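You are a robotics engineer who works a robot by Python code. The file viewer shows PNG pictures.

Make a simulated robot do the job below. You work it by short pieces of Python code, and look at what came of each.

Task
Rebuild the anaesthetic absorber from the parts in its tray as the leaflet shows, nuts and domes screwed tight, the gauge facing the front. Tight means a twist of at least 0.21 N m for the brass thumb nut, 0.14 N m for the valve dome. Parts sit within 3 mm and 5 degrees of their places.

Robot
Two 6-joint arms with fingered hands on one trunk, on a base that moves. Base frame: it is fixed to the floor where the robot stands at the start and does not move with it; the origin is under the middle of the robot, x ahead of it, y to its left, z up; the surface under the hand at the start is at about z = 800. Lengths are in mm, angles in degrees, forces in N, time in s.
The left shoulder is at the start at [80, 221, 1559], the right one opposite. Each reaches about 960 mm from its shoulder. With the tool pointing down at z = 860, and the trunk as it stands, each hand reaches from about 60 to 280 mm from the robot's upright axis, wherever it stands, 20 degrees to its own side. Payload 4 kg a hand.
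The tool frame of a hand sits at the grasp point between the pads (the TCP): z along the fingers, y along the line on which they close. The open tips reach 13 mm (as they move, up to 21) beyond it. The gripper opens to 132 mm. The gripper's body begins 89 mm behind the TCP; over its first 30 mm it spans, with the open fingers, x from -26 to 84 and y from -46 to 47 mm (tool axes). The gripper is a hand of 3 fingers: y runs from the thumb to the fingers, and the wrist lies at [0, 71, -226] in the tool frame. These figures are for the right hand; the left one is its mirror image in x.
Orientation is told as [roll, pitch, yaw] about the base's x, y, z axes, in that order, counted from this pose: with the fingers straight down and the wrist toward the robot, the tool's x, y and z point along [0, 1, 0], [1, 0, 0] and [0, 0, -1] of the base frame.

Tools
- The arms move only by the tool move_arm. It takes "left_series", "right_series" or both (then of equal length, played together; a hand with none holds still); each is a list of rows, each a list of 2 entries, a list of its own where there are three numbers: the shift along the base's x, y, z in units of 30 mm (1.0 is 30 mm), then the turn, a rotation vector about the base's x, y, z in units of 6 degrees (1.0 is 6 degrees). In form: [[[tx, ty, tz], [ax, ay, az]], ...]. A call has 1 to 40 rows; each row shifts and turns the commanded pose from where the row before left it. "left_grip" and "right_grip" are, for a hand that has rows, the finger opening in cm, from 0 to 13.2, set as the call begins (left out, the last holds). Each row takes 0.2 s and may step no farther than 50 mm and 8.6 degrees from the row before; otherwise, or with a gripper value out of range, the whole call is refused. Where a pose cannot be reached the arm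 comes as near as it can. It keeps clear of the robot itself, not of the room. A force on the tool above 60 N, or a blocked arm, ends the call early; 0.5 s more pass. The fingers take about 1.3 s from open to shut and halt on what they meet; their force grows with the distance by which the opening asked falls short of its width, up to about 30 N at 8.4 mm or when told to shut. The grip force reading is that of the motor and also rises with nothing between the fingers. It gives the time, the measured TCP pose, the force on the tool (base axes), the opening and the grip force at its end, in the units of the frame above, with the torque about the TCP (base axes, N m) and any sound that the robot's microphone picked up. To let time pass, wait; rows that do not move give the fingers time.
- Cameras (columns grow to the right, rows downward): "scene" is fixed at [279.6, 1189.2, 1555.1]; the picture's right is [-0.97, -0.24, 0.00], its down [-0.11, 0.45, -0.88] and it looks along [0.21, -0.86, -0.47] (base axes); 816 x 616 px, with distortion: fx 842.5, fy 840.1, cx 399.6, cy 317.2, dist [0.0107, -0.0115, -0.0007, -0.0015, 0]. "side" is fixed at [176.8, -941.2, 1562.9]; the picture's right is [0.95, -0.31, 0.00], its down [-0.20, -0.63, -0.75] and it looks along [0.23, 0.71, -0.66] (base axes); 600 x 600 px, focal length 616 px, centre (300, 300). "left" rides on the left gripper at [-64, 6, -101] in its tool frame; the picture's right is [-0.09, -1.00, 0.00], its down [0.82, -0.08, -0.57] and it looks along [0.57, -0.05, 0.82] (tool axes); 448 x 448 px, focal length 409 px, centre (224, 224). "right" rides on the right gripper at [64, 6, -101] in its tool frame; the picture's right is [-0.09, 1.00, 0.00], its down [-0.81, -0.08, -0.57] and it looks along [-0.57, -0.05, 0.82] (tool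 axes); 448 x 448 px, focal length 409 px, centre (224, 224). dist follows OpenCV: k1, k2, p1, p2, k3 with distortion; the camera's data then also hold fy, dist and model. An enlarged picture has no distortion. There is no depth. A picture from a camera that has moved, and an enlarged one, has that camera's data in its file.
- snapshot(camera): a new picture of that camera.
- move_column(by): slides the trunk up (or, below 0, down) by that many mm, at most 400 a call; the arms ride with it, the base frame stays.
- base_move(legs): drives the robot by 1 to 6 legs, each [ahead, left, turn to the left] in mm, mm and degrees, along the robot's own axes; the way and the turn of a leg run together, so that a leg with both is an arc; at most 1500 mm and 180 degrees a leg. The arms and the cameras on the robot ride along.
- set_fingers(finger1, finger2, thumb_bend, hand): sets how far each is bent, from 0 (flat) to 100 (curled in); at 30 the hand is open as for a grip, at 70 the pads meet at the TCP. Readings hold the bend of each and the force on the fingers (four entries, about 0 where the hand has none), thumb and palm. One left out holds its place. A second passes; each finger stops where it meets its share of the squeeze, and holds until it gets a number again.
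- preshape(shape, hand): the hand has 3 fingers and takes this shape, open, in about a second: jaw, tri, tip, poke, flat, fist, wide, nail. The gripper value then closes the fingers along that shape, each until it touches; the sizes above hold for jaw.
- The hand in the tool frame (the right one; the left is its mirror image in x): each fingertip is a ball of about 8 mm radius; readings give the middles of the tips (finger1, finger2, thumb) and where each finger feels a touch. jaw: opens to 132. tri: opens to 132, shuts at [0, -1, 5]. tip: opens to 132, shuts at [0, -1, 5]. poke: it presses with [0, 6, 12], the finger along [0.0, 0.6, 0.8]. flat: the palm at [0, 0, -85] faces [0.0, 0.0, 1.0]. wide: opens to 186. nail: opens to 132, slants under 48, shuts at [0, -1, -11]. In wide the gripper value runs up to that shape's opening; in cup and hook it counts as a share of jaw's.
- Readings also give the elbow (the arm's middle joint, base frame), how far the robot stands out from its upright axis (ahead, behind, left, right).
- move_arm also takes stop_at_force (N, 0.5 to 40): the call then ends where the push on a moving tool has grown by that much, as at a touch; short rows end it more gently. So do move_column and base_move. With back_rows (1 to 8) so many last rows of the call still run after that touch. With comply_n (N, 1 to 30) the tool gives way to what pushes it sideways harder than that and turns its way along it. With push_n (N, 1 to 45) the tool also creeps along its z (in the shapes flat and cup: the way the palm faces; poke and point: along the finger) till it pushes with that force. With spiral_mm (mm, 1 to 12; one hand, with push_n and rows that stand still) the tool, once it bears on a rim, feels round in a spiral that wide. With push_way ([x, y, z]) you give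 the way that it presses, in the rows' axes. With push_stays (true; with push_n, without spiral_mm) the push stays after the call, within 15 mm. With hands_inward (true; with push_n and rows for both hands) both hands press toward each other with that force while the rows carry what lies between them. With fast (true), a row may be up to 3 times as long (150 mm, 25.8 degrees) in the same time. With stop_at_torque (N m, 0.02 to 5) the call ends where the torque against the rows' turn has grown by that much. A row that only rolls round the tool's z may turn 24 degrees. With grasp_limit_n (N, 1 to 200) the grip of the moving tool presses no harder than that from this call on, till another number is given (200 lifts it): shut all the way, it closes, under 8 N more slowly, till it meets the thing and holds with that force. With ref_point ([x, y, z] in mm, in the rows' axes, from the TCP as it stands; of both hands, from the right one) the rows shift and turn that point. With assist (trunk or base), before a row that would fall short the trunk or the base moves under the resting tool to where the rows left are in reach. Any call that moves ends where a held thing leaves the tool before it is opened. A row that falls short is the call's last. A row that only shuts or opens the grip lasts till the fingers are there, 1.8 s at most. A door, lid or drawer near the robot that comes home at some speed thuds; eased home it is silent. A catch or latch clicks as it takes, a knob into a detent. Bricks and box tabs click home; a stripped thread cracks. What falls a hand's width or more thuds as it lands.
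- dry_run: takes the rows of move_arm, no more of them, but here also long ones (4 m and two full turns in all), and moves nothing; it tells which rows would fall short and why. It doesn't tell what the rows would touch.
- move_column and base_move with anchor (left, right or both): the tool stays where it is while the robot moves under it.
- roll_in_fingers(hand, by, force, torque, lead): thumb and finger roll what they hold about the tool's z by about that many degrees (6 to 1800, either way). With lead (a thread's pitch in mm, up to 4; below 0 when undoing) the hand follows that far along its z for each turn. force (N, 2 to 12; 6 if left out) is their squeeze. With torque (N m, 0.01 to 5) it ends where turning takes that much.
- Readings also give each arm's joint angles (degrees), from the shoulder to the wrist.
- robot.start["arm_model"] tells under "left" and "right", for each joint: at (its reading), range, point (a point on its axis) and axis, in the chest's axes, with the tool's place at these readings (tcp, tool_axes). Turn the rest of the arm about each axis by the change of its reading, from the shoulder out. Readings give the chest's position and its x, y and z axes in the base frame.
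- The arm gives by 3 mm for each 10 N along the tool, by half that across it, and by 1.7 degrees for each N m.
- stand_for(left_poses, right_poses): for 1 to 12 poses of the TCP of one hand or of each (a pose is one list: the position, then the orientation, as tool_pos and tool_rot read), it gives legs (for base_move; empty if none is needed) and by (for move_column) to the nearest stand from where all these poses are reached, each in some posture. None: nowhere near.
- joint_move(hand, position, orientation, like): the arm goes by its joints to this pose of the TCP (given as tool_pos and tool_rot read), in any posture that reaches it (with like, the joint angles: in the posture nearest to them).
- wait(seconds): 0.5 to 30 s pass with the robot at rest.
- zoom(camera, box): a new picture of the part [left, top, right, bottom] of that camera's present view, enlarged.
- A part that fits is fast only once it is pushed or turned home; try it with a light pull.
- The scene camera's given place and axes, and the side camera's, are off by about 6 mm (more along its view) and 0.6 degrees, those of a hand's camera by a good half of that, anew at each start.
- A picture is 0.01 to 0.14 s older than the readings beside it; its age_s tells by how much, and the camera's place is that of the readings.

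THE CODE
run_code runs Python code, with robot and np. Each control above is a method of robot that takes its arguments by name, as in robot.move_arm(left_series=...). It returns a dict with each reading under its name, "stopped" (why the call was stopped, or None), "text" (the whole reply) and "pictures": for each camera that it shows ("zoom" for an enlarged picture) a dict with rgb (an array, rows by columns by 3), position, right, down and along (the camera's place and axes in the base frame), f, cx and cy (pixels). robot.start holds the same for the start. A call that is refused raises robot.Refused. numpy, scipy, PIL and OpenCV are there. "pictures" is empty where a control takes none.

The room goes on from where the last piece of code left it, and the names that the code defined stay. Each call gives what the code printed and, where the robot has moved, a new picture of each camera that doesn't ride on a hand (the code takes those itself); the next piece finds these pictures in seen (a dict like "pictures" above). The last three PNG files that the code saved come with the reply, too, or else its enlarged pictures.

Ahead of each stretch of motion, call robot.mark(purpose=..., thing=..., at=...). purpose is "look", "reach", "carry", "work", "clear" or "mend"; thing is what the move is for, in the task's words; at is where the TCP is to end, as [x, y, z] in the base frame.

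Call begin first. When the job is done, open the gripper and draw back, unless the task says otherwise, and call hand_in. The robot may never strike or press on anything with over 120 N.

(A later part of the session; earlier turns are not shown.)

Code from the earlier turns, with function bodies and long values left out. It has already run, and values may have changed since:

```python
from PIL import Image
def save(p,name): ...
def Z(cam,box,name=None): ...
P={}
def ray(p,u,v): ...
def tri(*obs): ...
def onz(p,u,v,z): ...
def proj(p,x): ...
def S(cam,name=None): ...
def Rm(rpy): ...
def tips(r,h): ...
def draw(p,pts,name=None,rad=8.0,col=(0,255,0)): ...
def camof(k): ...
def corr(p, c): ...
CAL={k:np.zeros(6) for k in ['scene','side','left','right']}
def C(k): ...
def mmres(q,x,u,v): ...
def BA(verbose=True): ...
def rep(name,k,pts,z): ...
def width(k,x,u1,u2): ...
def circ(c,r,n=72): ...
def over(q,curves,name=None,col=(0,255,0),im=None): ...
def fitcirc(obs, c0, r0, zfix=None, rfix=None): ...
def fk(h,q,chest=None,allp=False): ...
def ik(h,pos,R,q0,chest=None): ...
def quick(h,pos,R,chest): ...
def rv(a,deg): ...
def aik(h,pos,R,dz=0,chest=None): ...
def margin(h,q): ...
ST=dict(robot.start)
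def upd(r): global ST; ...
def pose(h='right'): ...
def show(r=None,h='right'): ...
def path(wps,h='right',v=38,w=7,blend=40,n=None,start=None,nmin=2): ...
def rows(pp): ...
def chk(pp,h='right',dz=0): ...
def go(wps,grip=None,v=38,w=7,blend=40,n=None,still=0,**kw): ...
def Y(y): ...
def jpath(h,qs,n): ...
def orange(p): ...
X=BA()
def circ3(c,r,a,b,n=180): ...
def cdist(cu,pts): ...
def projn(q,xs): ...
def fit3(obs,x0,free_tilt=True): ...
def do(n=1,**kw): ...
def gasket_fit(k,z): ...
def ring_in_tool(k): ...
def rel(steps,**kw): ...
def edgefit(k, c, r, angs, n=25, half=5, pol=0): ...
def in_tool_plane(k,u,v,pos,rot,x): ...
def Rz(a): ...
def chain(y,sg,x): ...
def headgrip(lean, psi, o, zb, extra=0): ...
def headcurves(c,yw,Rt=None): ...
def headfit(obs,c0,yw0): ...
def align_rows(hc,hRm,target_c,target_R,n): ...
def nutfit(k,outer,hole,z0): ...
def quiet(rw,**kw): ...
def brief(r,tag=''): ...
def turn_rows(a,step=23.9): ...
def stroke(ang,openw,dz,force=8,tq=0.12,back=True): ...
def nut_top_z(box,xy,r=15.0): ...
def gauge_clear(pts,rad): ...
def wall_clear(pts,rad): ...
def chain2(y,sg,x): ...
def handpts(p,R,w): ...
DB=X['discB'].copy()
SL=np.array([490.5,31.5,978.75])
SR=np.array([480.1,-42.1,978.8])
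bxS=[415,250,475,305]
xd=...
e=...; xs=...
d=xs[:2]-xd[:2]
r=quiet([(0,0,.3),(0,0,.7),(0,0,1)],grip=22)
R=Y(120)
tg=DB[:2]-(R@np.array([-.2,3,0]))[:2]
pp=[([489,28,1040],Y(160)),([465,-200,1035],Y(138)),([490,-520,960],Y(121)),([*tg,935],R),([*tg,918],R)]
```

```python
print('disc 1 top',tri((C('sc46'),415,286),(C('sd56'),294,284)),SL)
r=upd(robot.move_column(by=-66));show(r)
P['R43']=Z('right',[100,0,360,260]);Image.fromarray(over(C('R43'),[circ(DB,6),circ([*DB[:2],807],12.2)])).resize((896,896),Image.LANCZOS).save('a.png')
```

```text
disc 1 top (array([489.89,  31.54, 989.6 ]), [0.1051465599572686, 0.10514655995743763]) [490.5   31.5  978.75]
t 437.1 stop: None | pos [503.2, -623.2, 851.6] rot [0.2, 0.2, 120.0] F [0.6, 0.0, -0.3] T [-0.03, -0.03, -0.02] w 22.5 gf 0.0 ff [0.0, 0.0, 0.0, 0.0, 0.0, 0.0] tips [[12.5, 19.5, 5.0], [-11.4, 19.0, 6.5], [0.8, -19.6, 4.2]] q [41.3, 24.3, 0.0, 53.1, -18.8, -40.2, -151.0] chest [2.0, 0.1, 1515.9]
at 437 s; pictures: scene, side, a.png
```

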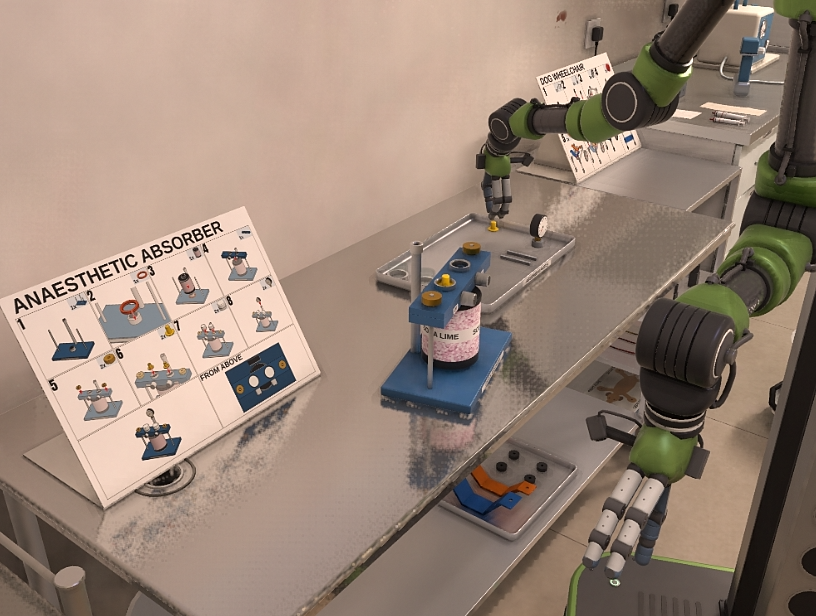

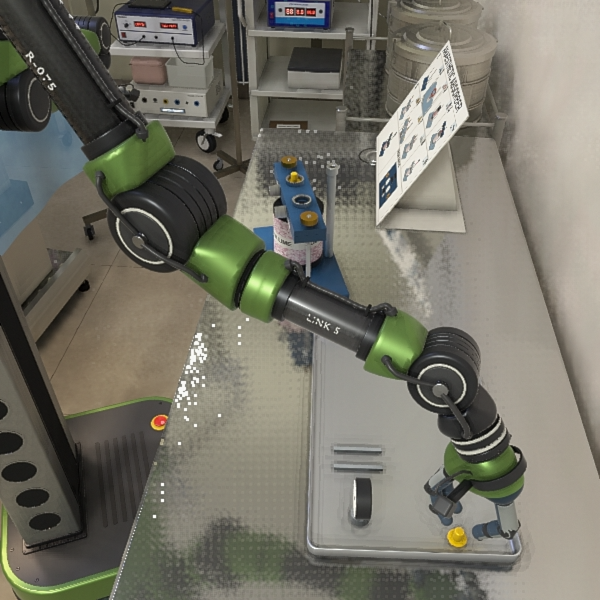

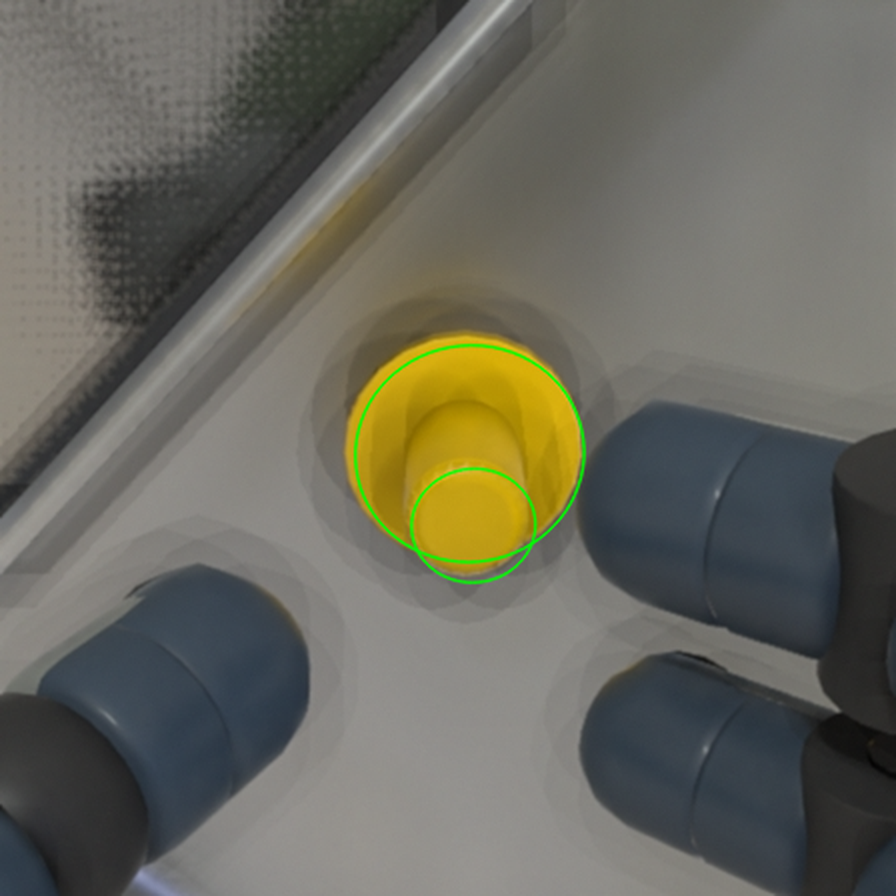

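```python
c=onz(C('R43'),233.5,259,823.9);print(c)
R=Y(120);tg=c[:2]-(R@np.array([0,4.2,0]))[:2]
go([([*tg,836],R),([*tg,825],R)],grip=18,v=10,blend=6,still=1,stop_at_force=4)
P['R44']=Z('right',[130,70,330,270],'a.png')
```

```text
[ 500.   -621.82  823.9 ]
t 438.8 stop: None | pos [502.9, -625.4, 825.0] rot [0.2, 0.2, 120.1] F [0.4, 0.5, -0.5] T [0.0, 0.03, -0.03] w 17.3 gf 0.1 ff [0.0, 0.0, 0.1, 0.1, 0.1, 0.0] tips [[12.3, 16.1, 4.7], [-12.1, 16.6, 5.4], [0.2, -17.3, 4.2]] q [41.6, 26.7, 0.0, 45.0, -21.1, -34.8, -148.3] chest [2.1, -1.0, 1513.1]
    ["right joints allow a turn about the tool's z of: [40.0, -10.0]"]
at 439 s; pictures: scene, side, a.png
```

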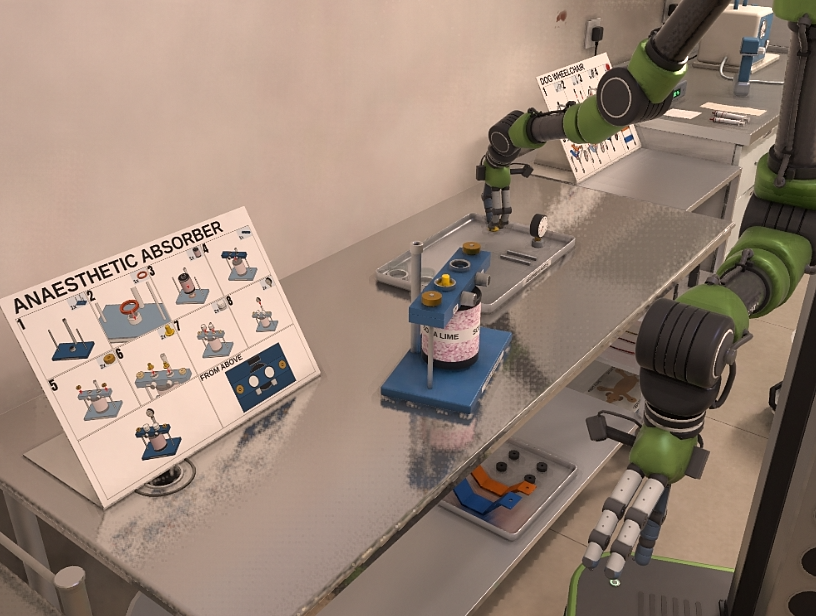

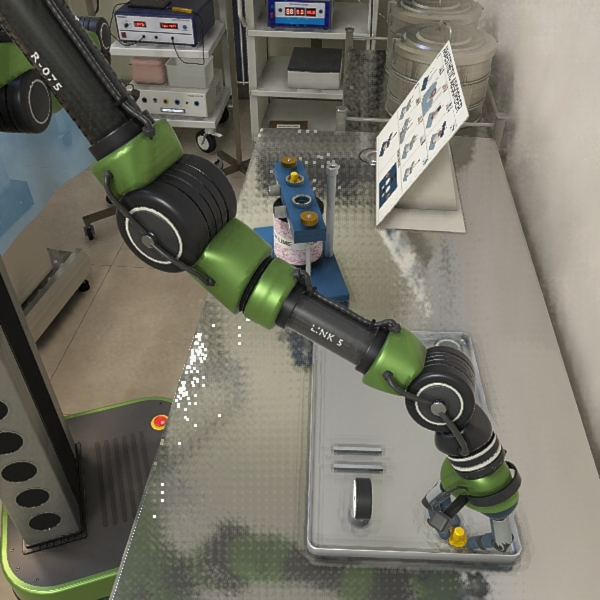

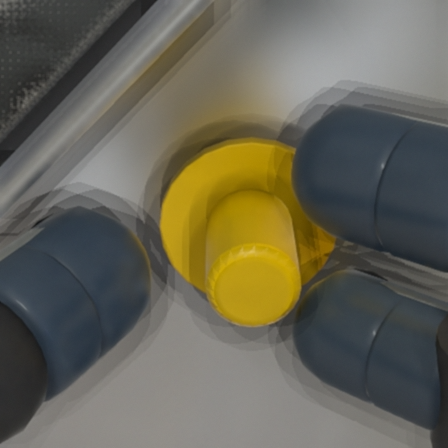

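```python
do(1,grip=0,grasp_limit_n=4)
P['R45']=Z('right',[130,70,330,270],'c.png')
if sum(ST['right_finger forces'])>3:
    Rp=Y(162);tg=SR[:2]-(Rp@np.array([-.5,3.3,0]))[:2]
    p,R=pose()
    pp=[(p+[0,2,50],R),([490,-500,950],Y(122)),([475,-230,1035],Y(142)),([*(tg-[2,15]),1036],Rp),([*tg,1022],Rp),([*tg,1006.5],Rp)]
    chk(path(pp,v=42,blend=40))
    robot.mark(purpose='carry',thing='valve disc',at=[*tg,1006.5])
    go(pp,v=42,blend=40,still=1)
    bxS2=[430,232,490,287]
    P['sc47']=Z('scene',bxS2,'a.png');P['sd57']=Z('side',[272,165,332,225],'b.png')
```

```text
t 440.0 stop: None | pos [502.9, -625.3, 824.8] rot [0.2, 0.2, 120.1] F [-0.8, 0.3, 0.3] T [0.0, -0.02, 0.0] w 0.0 gf 4.1 ff [3.4, 1.9, 0.1, 0.0, 4.6, 0.1] tips [[12.4, 10.0, 5.7], [-11.7, 8.5, 5.4], [-0.1, -8.8, 3.5]] q [41.6, 26.7, 0.0, 45.0, -21.1, -34.7, -148.3] chest [2.2, -1.1, 1513.1]
    ["right joints allow a turn about the tool's z of: [40.0, -10.0]"]
n 19 margins [24, 22, 19, 18, 19, 20, 22, 22, 23, 24, 25, 27, 28, 27, 27, 27, 27, 28, 30, 31] max joint step 12.3 end q [ -30.52    3.17    0.    108.29  -28.89  -83.44 -135.43]
t 444.9 stop: None | pos [483.2, -42.8, 1007.2] rot [0.1, -0.3, 161.9] F [-0.1, -0.9, -0.8] T [0.01, -0.02, 0.02] w 0.0 gf 2.9 ff [4.6, 2.4, 0.0, 0.0, 3.8, 0.1] tips [[12.2, 11.1, 5.6], [-12.2, 6.9, 4.8], [-0.1, -5.5, 3.4]] q [-30.7, 3.1, 0.0, 108.8, -29.0, -83.9, -135.4] chest [3.0, 0.7, 1512.7]
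    ["right joints allow a turn about the tool's z of: [50.0, -30.0]"]
at 445 s; pictures: scene, side, c.png, a.png, b.png
```

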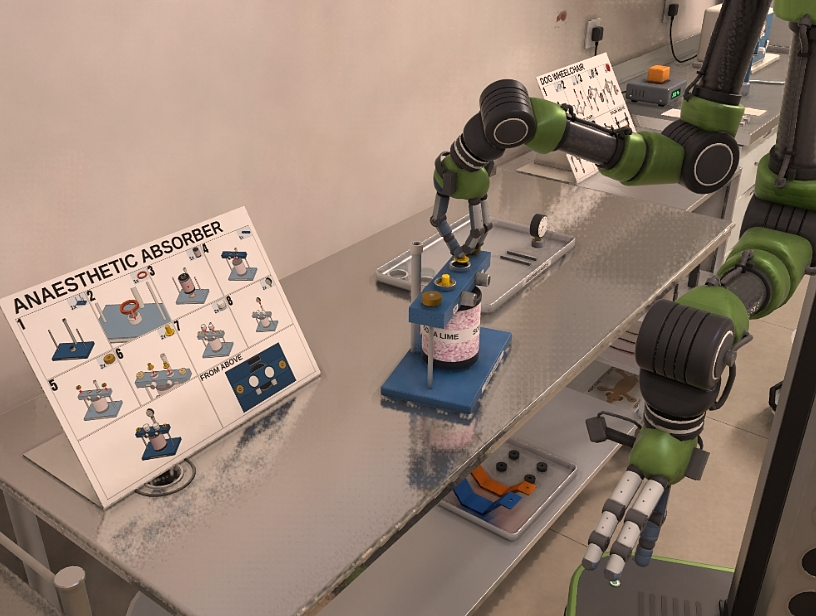

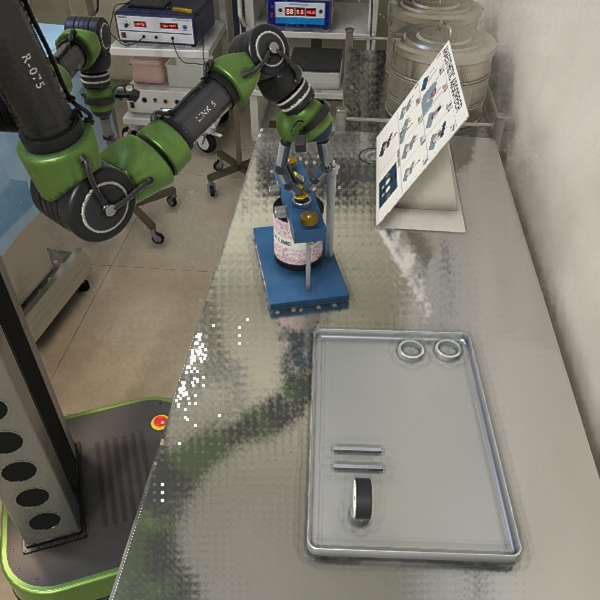

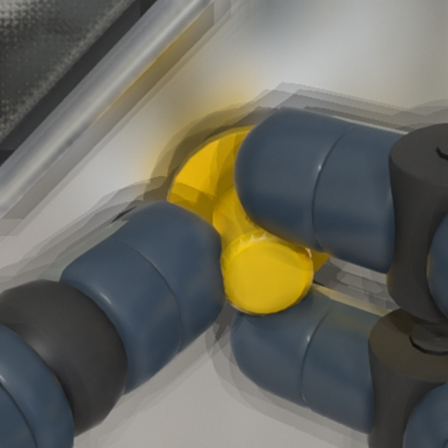

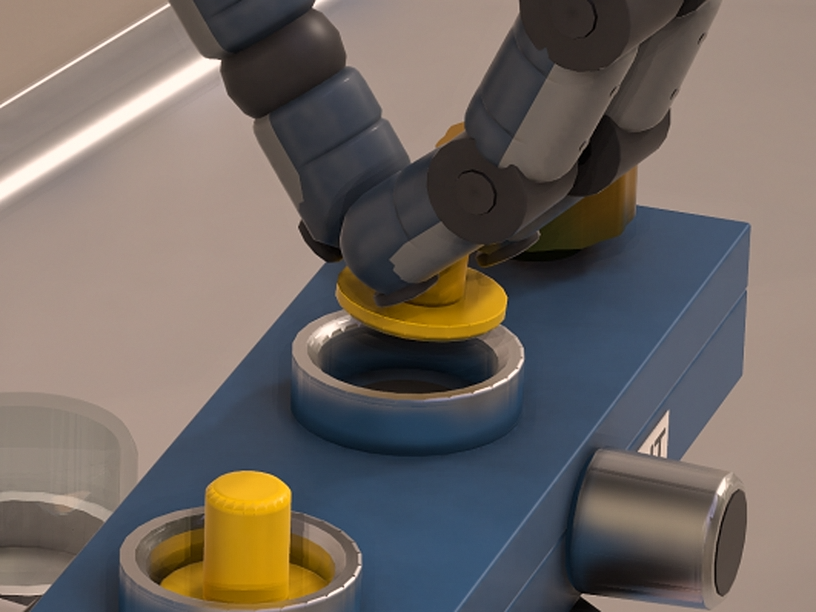

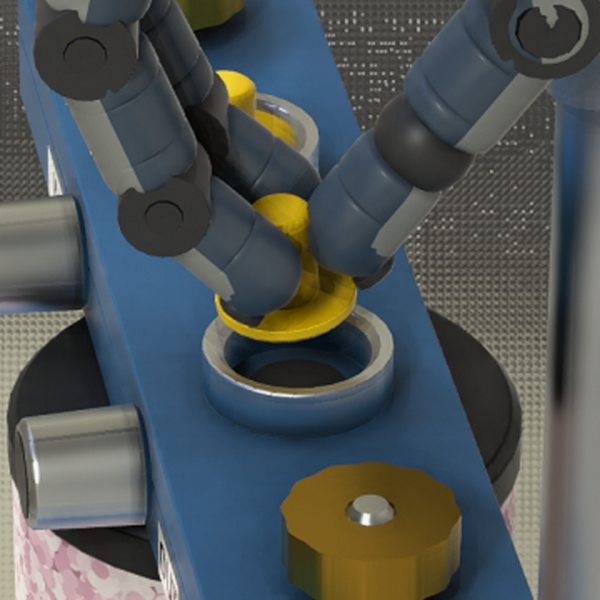

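```python
xd,e=fit3([(C('sc47'),11.9,[(336,285),(350,305),(385,319),(430,325),(475,321),(507,298),(490,277),(470,268),(345,270)]),(C('sd57'),11.9,[(216,299),(235,324),(285,332),(325,322),(350,303),(356,288)])],SR+[0,0,9]);print('disc',xd,e)
xs,e=fit3([(C('sc47'),16.2,[(293,349),(523,351),(410,399),(345,389),(480,388),(505,325),(320,320)]),(C('sd57'),16.2,[(203,348),(393,344),(298,397),(240,385),(360,381),(215,318),(372,313)])],SR,False);print('seat',xs,e,SR)
d=xs[:2]-xd[:2];print(d)
if np.hypot(*d)<5:
    r=rel([(d[0]*.55,d[1]*.55,-1),(d[0]*.45,d[1]*.45,-2),(0,0,-2.5),(0,0,-2.5)]+[(0,0,-1.5)]*4,stop_at_force=2)
    P['sc48']=Z('scene',bxS2,'a.png');P['sd58']=Z('side',[272,165,332,225],'b.png')
```

```text
disc [478.25 -41.   988.82   0.02  -3.79] 0.3184040212747174
seat [479.97 -41.91 978.78   0.    -0.  ] 0.4763108642091912 [480.1 -42.1 978.8]
[ 1.72 -0.91]
t 447.0 stop: None | pos [485.2, -44.9, 992.9] rot [0.1, -0.3, 161.9] F [-2.4, -0.7, 0.0] T [0.02, 0.03, 0.02] w 0.0 gf 3.5 ff [0.6, 0.1, 0.0, 0.1, 0.8, 0.0] tips [[12.3, 7.0, 5.4], [-11.8, 6.9, 5.7], [-0.2, -3.7, 3.2]] q [-30.4, 2.8, 0.0, 106.9, -29.0, -81.8, -134.6] chest [3.1, 0.8, 1512.7]
    ["right joints allow a turn about the tool's z of: [50.0, -30.0]"]
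at 447 s; pictures: scene, side, a.png, b.png
```

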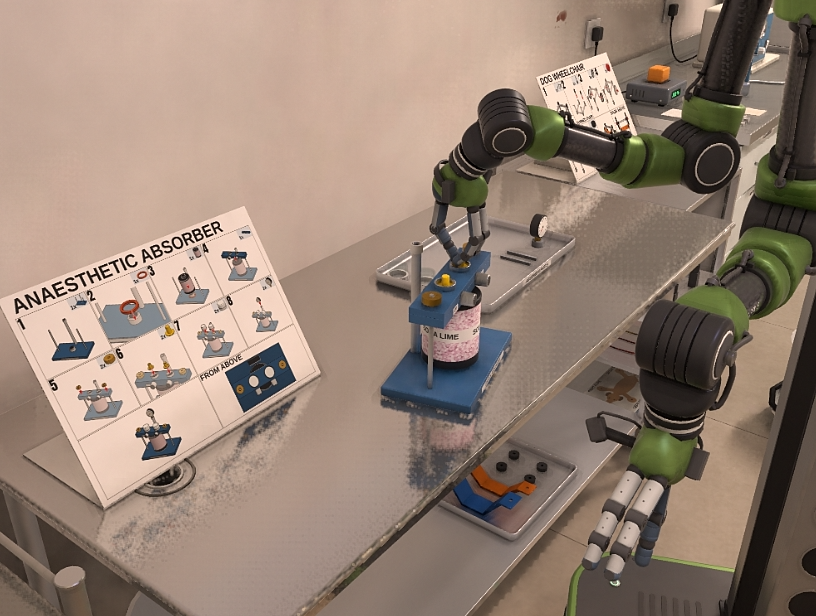

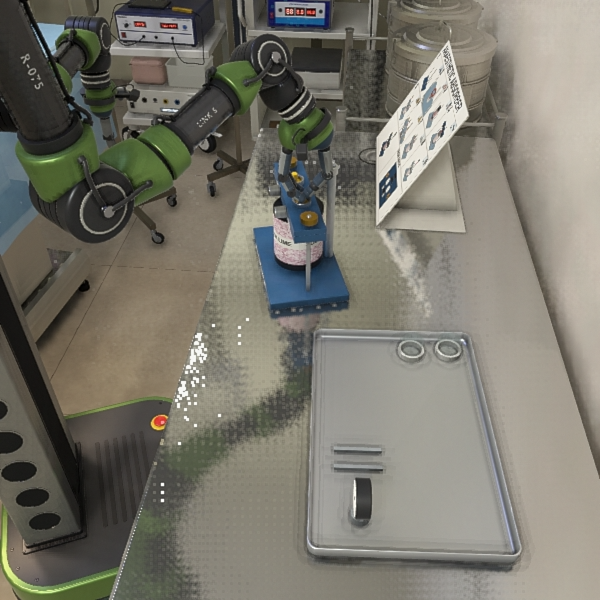

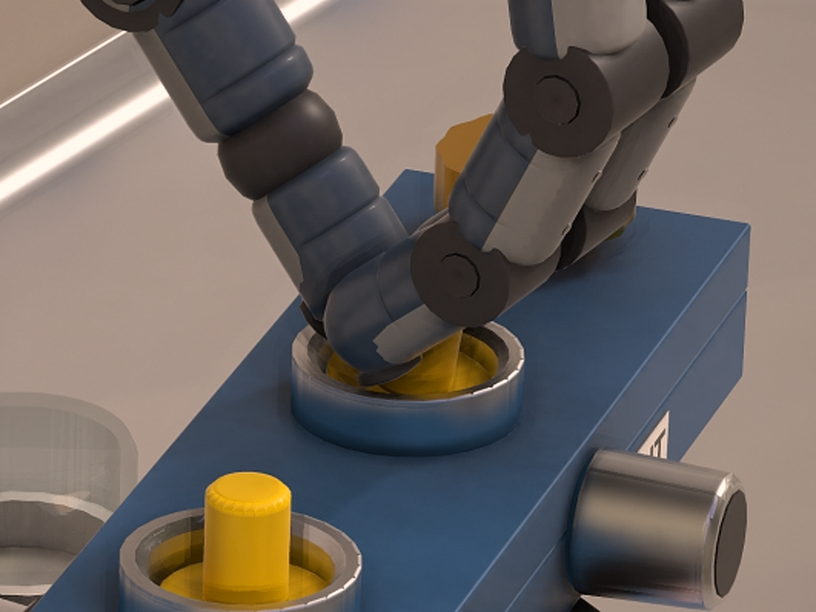

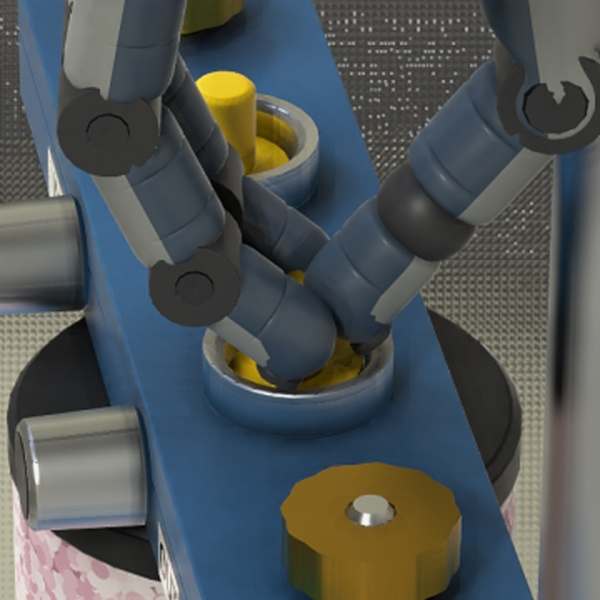

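```python
robot.mark(purpose='clear',thing='valve disc',at=[482,-44,996])
r=quiet([(-.5,.2,.7),(-1,.4,1),(-1,.3,1)],grip=26);brief(r)
P['sc49']=Z('scene',bxS2,'a.png');P['sd59']=Z('side',[272,165,332,225],'b.png');P['R46']=Z('right',[130,70,330,270],'c.png')
```

```text
t 448.6 None [482.0, -43.4, 996.3] [0.1, -0.2, 161.9] F [-0.4, 0.5, -0.2] T [0.03, 0.01, 0.01] w 27.7 ff [0.0, 0.0, 0.1] []
at 449 s; pictures: scene, side, a.png, b.png, c.png
```

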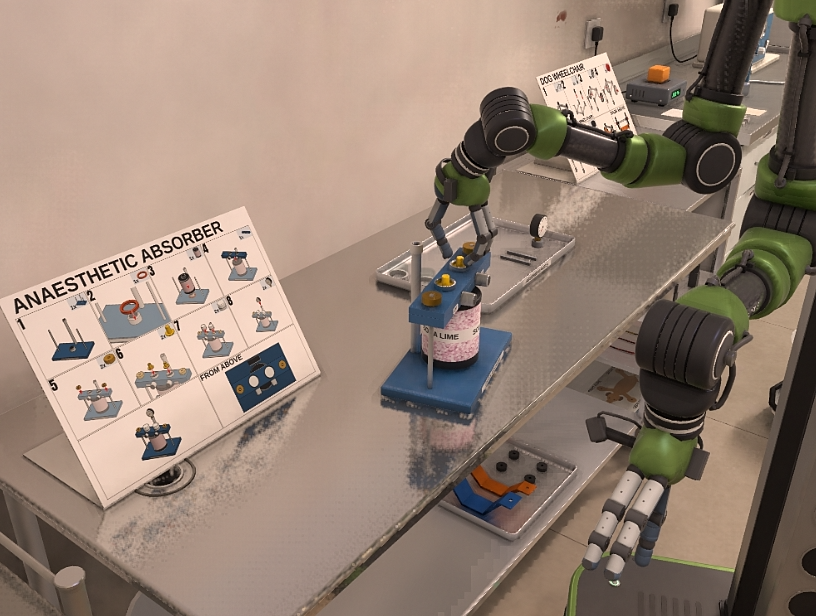

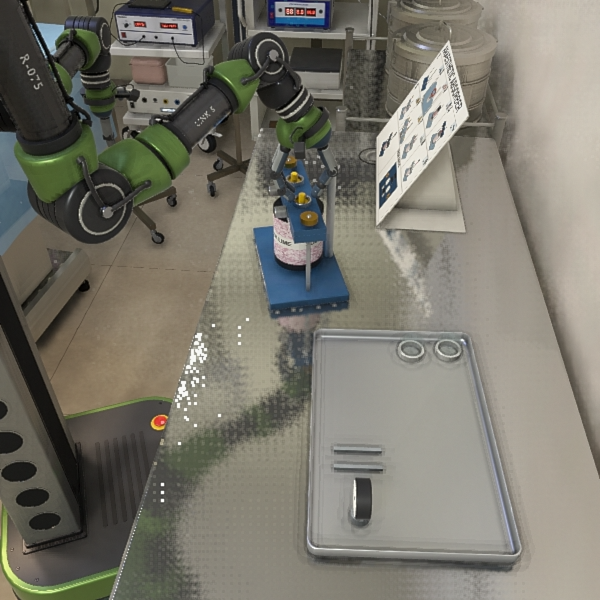

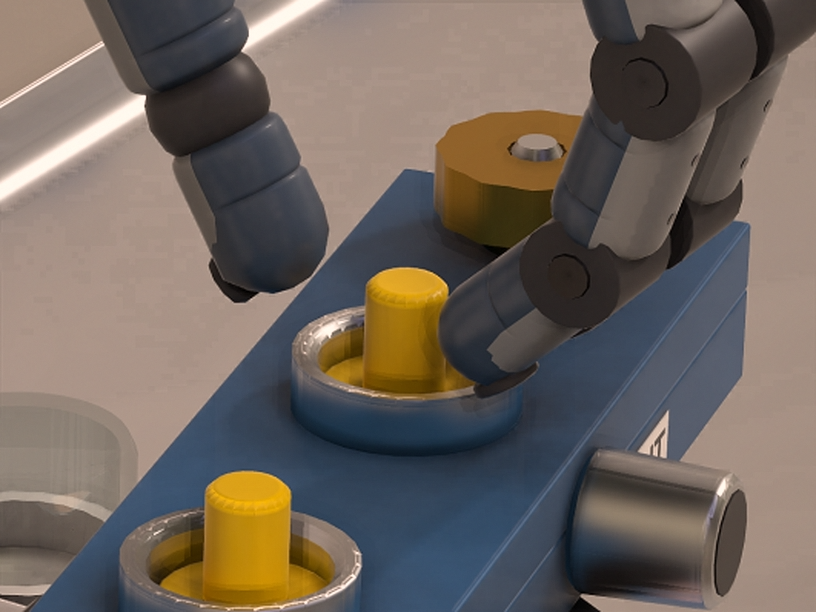

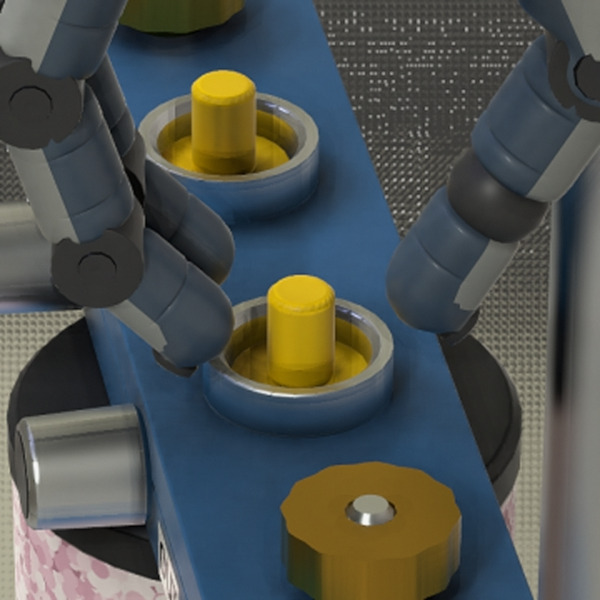

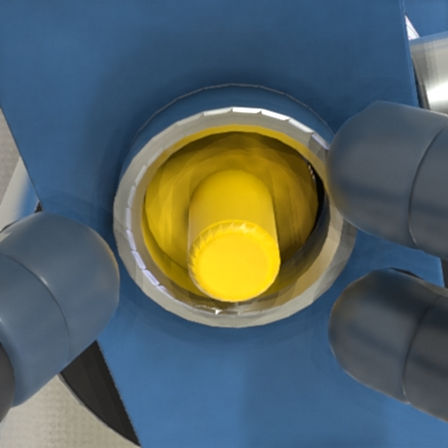

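```python
print('disc 2 top',tri((C('sc49'),407,283),(C('sd59'),301,291)),SR)
P['sd60']=Z('side',[385,310,485,410]);P['sc50']=Z('scene',[370,255,440,305])
DMA=X['domeAring'].copy();DMB=X['domeBring'].copy()
cur=[]
for c in (DMA,DMB): cur+=[circ(c,21.6),circ([*c[:2],834.1],18),circ([*c[:2],831.5],20.3)]
over(C('sd60'),cur,'a.png');over(C('sc50'),cur,'b.png');
```

```text
disc 2 top (array([480.63, -41.8 , 989.51]), [0.049977958150073776, 0.04997795814989696]) [480.1 -42.1 978.8]
at 449 s; pictures: a.png, b.png
```

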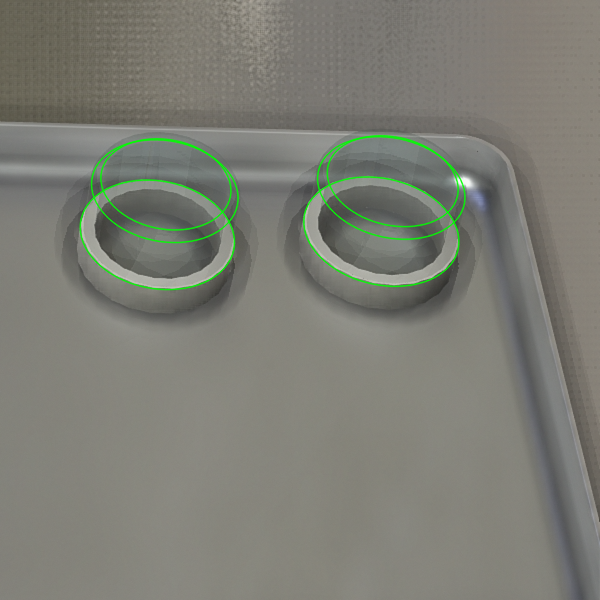

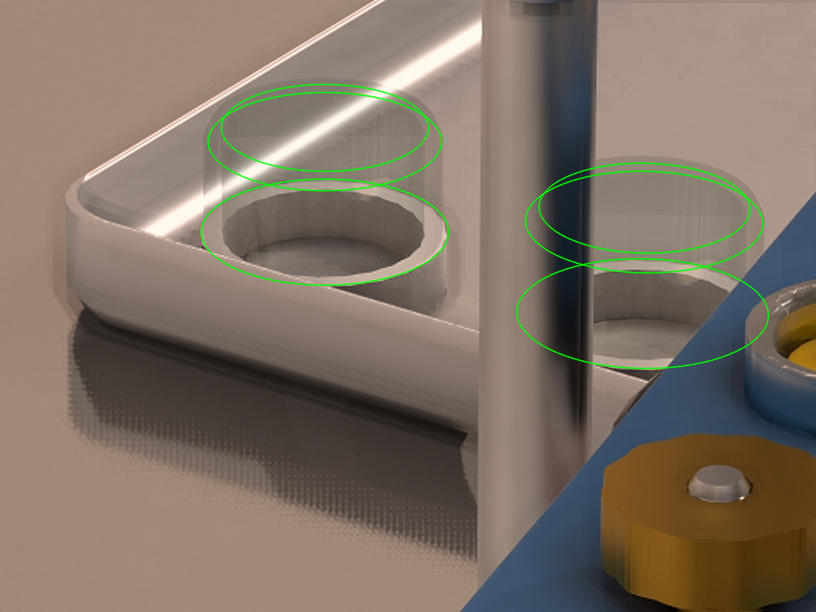

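```python
la,lb=onz(C('sd60'),0,123,822),onz(C('sd60'),460,137,822);ba,bb=onz(C('sd60'),516,170,822),onz(C('sd60'),600,530,822)
def linedist(pts,a,b,ref):
    n=np.r_[-(b-a)[1],(b-a)[0]];n/=np.linalg.norm(n);n*=np.sign((ref-a)[:2]@n);return (np.atleast_2d(pts)[:,:2]-a[:2])@n
print(linedist(DMA,la,lb,DMA),linedist(DMB,la,lb,DMA),linedist(DMB,ba,bb,DMA))
def wc(hp,hr,a,b): return (np.hypot(np.maximum(0,linedist(hp,a,b,DMA)-1),np.maximum(0,hp[:,2]-822))-hr).min()
def cylc(hp,hr,c,r,top): return (np.hypot(np.maximum(0,np.linalg.norm(hp[:,:2]-c[:2],axis=1)-r),np.maximum(0,hp[:,2]-top))-hr).min()
for yw in (125,130,135,140,145,150,158):
    R=Y(yw);hp,hr=handpts(np.r_[DMA[:2],833]-R@[0,.5,0],R,47);hp2,_=handpts(np.r_[DMB[:2],833]+R@[0,1,0],R,46)
    print(yw,'A',round(wc(hp,hr,la,lb),1),round(cylc(hp,hr,DMB,21,835.5),1),int(margin('right',aik('right',[*DMA[:2],833],R,0,ST['chest position']))),' B',round(wc(hp2,hr,la,lb),1),round(wc(hp2,hr,ba,bb),1),int(margin('right',aik('right',[*DMB[:2],833],R,0,ST['chest position']))))
for nm,s,oth in (('L',SL,SR),('R',SR,SL)):
    print(nm,[(yw,round(cylc(*handpts(np.r_[s[:2],999],Y(yw),48),X['post'],10.5,1018.6)),round(cylc(*handpts(np.r_[s[:2],999],Y(yw),48),oth,21.5,1001)),int(margin('right',aik('right',[*s[:2],999],Y(yw),0,ST['chest position'])))) for yw in range(105,205,10)])
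```

```text
[35.19] [31.13] [39.4]
125 A 0.3 11.2 57  B -2.2 6.0 37
130 A 1.7 8.2 53  B -1.5 4.8 39
135 A 3.3 5.4 47  B -0.2 3.8 41
140 A 5.1 2.8 41  B 1.4 2.9 42
145 A 7.2 0.7 34  B 3.4 2.3 37
150 A 9.5 -1.0 27  B 5.6 1.9 29
158 A 13.4 -2.7 14  B 9.5 1.6 15
L [(105, 24, 12, -1), (115, 17, 17, 3), (125, 11, 23, 9), (135, 7, 29, 15), (145, 7, 36, 20), (155, 10, 41, 26), (165, 16, 44, 31), (175, 23, 38, 32), (185, 31, 32, 21), (195, 39, 26, 10)]
R [(105, 44, 5, 0), (115, 50, 7, 5), (125, 53, 12, 11), (135, 47, 17, 17), (145, 41, 24, 23), (155, 33, 29, 28), (165, 25, 35, 33), (175, 18, 41, 24), (185, 12, 43, 13), (195, 7, 38, 2)]
at 449 s; pictures: none, as the robot has not moved
```

```python
R=Y(137);tg=DMA[:2]-(R@np.array([0,.8,0]))[:2]
pp=[([481,-45,1040],Y(160)),([520,-200,1025],Y(146)),([*tg,925],R),([*tg,862],R)]
chk(path(pp,v=42,blend=40))
robot.mark(purpose='reach',thing='valve dome',at=[*tg,862])
go([pp[0]]+pp[1:],grip=50,v=42,blend=40)
P['R47']=Z('right',[60,0,400,340]);cur=[]
for c in (DMA,DMB): cur+=[circ(c,21.6),circ(c,17.4),circ([*c[:2],835.5],17)]
Image.fromarray(over(C('R47'),cur)).resize((896,896),Image.LANCZOS).save('a.png')
```

```text
n 12 margins [32, 30, 27, 27, 28, 30, 30, 31, 32, 35, 38, 40, 41] max joint step 8.7 end q [   4.02   13.43    0.     71.02  -29.43  -55.28 -130.36]
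t 451.5 stop: None | pos [592.0, -299.5, 860.7] rot [-0.3, 0.1, 137.4] F [-0.2, -0.2, -0.5] T [0.0, 0.0, 0.0] w 50.7 gf 0.1 ff [0.0, 0.0, 0.0, 0.0, 0.0, 0.0] tips [[12.3, 32.3, 5.3], [-11.7, 32.9, 4.4], [0.3, -34.1, 4.1]] q [3.9, 13.0, 0.0, 71.9, -29.1, -55.1, -130.7] chest [1.6, 0.1, 1513.7]
    ["right joints allow a turn about the tool's z of: [120.0, -30.0]"]
at 452 s; pictures: scene, side, a.png
```

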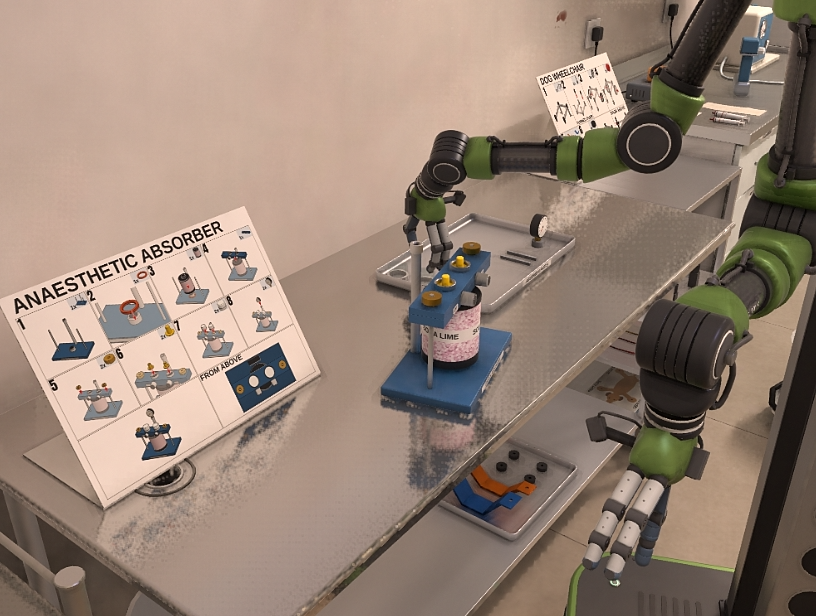

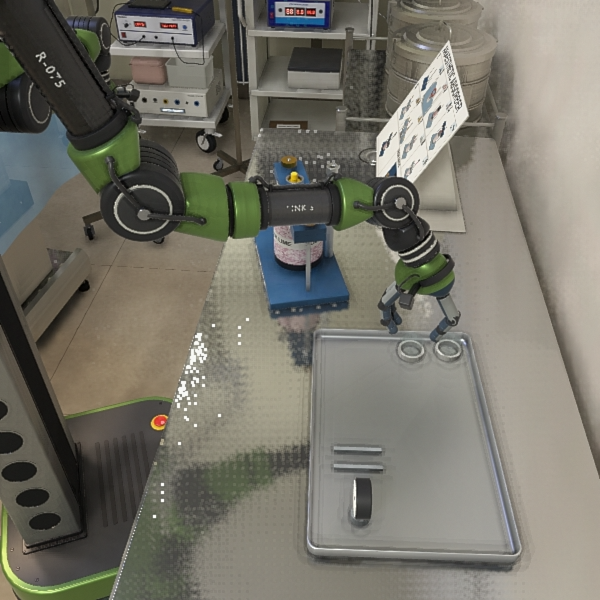

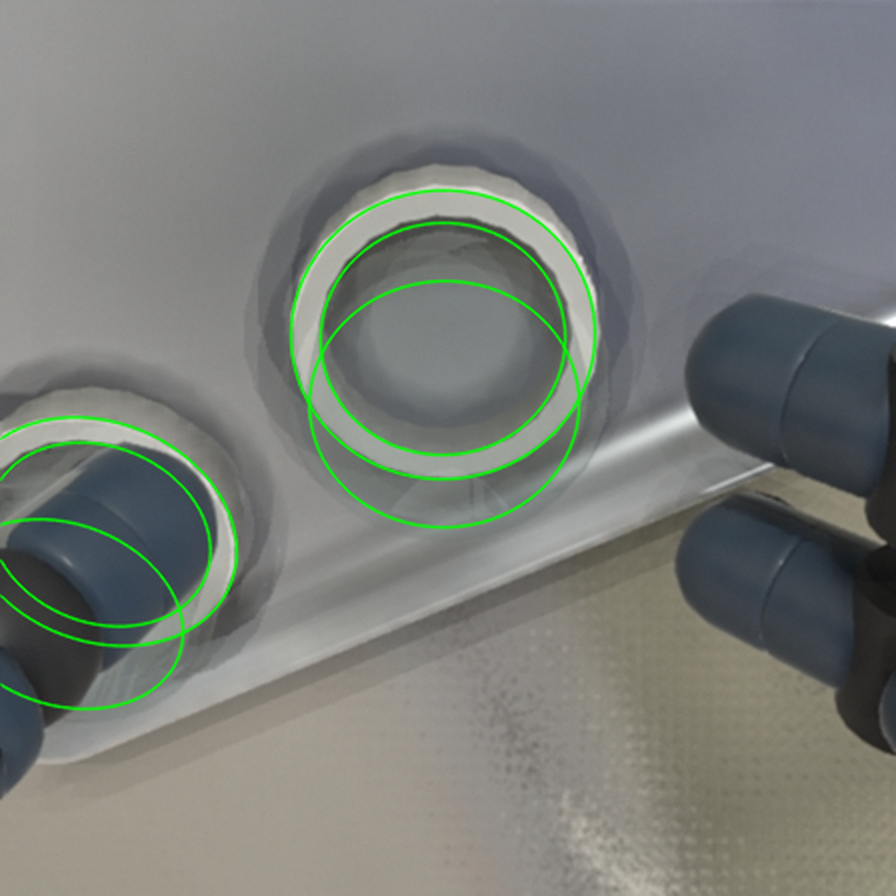

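```python
go([([*(tg+[-.3,-.2]),833],Y(137))],grip=47,v=8,stop_at_force=4)
P['R48']=Z('right',[90,30,370,310],'a.png');P['sd61']=Z('side',[375,300,475,400],'b.png')
```

```text
t 453.3 stop: None | pos [590.9, -299.7, 834.9] rot [-0.3, 0.1, 136.9] F [0.9, 0.5, -0.1] T [-0.03, -0.04, -0.02] w 47.1 gf 0.0 ff [0.1, 0.0, 0.0, 0.1, 0.0, 0.0] tips [[12.0, 31.1, 5.7], [-11.8, 32.5, 4.7], [0.2, -31.3, 3.6]] q [3.9, 14.2, 0.0, 65.5, -31.3, -50.9, -126.9] chest [1.7, 0.0, 1513.7]
    ["right joints allow a turn about the tool's z of: [90.0, -30.0]"]
at 453 s; pictures: scene, side, a.png, b.png
```

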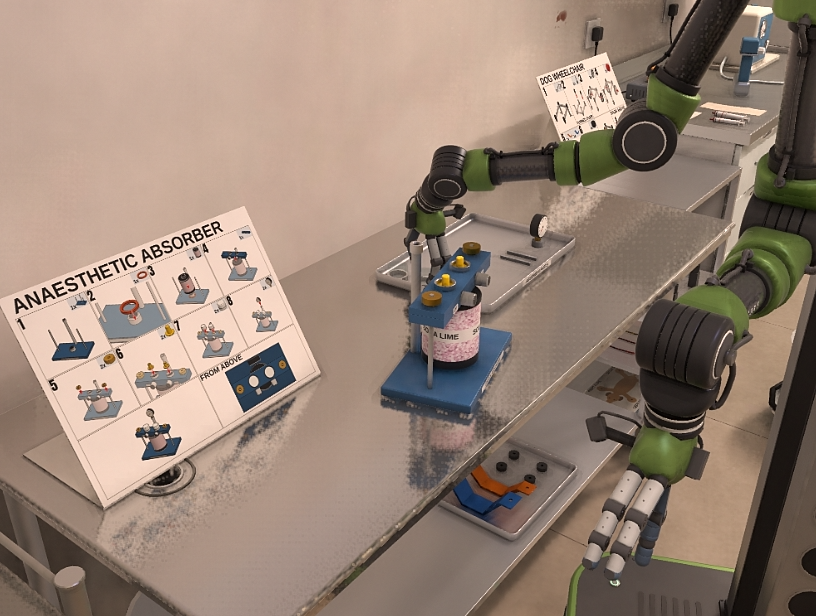

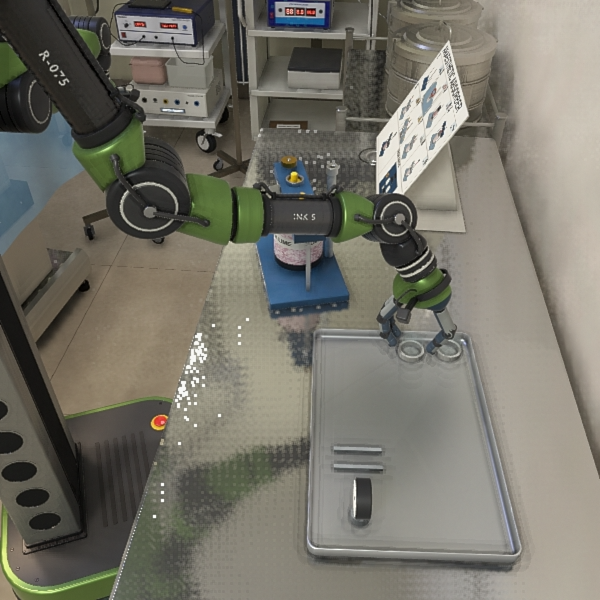

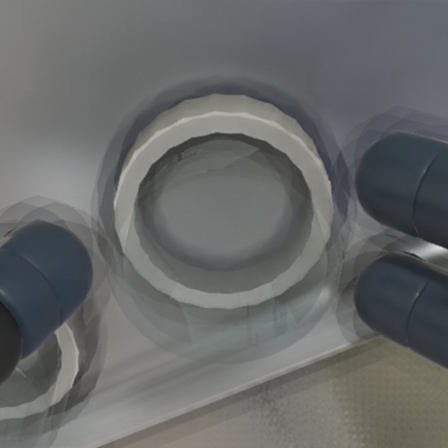

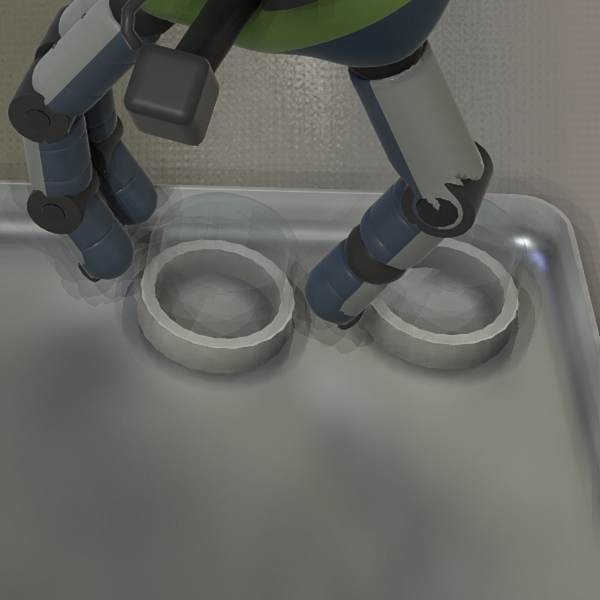

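```python
import inspect
print(ST.keys())
print(pose())
```

```text
dict_keys(['stopped', 'text', 't', 'left_tool_pos', 'left_tool_rot', 'left_wrist_force', 'left_wrist_torque', 'left_grip_width', 'left_grasp_force', 'left_shape', 'left_bend', 'left_finger forces', 'left_fingertips', 'left_joint angles', 'left_elbow', 'right_tool_pos', 'right_tool_rot', 'right_wrist_force', 'right_wrist_torque', 'right_grip_width', 'right_grasp_force', 'right_shape', 'right_bend', 'right_finger forces', 'right_fingertips', 'right_joint angles', 'right_elbow', 'trunk travel left (down, up)', 'robot x, y, heading', 'stands out', 'chest position', 'chest axes', 'pictures', 'arm_model', "left joints allow a turn about the tool's z of", "right joints allow a turn about the tool's z of", 'stopped in row 5 (right hand)', 'left_mean force', 'right_mean force', 'right_touch', 'stopped in row 11 (right hand)', 'stopped in row 10 (right hand)', 'stopped in row 8 (right hand)', 'stopped in row 6 (right hand)', 'fingers rolled', 'strokes', 'stopped in row 12 (right hand)', 'stopped in row 7 (right hand)', 'stopped in row 4 (right hand)', 'stopped in row 9 (right hand)'])
(array([ 590.9, -299.7,  834.9]), array([[-0.68, -0.73,  0.  ],
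       [-0.73,  0.68,  0.  ],
       [-0.01, -0.  , -1.  ]]))
at 453 s; pictures: none, as the robot has not moved
```

```python
show()
P['Rn0']=robot.snapshot(camera='right')['pictures']['right'];save(P['Rn0'],'a.png')
u=proj(corr(robot.snapshot(camera='side')['pictures']['side'],CAL['side']),np.array([591,-300,825]));print(u)
P['sdn0']=Z('side',[int(u[0])-45,int(u[1])-45,int(u[0])+45,int(u[1])+45],'b.png')
P['scn0']=Z('scene',[395,225,515,345],'c.png')
print(DMA,DMB,SL,SR)
```

```text
t 453.3 stop: None | pos [590.9, -299.7, 834.9] rot [-0.3, 0.1, 136.9] F [0.9, 0.5, -0.1] T [-0.03, -0.04, -0.02] w 47.1 gf 0.0 ff [0.1, 0.0, 0.0, 0.1, 0.0, 0.0] tips [[12.0, 31.1, 5.7], [-11.8, 32.5, 4.7], [0.2, -31.3, 3.6]] q [3.9, 14.2, 0.0, 65.5, -31.3, -50.9, -126.9] chest [1.7, 0.0, 1513.7]
    ["right joints allow a turn about the tool's z of: [90.0, -30.0]"]
[412.25 345.01]
[ 591.11 -298.71  814.15] [ 651.93 -317.29  814.12] [490.5   31.5  978.75] [480.1 -42.1 978.8]
at 453 s; pictures: a.png, b.png, c.png
```

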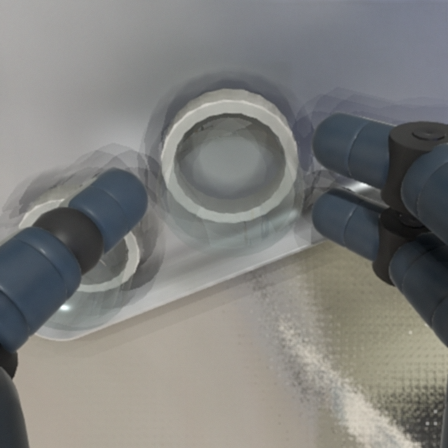

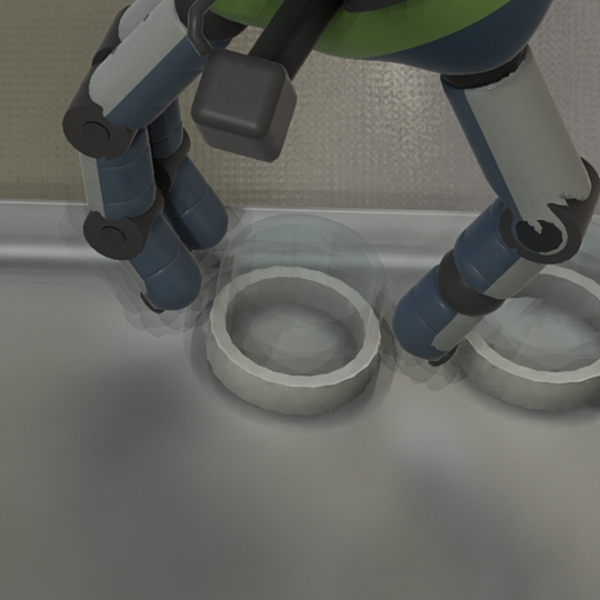

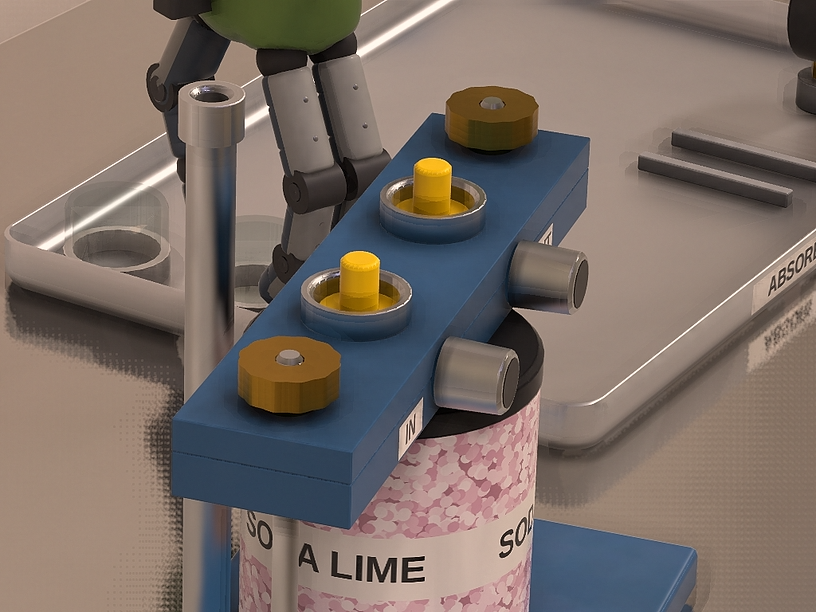

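```python
robot.mark(purpose='reach',thing='valve dome',at=[591,-300,833])
r=rel([(0,0,-2)]+[(0,0,0)]*6,grip=0,grasp_limit_n=10)
P['Rn1']=Z('right',[110,50,350,290],'a.png')
P['sdn1']=Z('side',[367,300,457,390],'b.png')
```

```text
t 454.7 stop: None | pos [591.0, -299.9, 832.5] rot [-0.3, 0.1, 136.9] F [-0.6, 0.2, 0.0] T [-0.04, 0.02, -0.03] w 36.3 gf 9.7 ff [4.6, 4.5, 0.0, 0.0, 8.7, 0.0] tips [[12.1, 26.2, 4.5], [-12.1, 26.8, 5.5], [-0.4, -26.9, 3.9]] q [4.0, 14.3, 0.0, 65.1, -31.5, -50.6, -126.7] chest [1.6, 0.0, 1513.7]
    ["right joints allow a turn about the tool's z of: [90.0, -30.0]"]
at 455 s; pictures: scene, side, a.png, b.png
```

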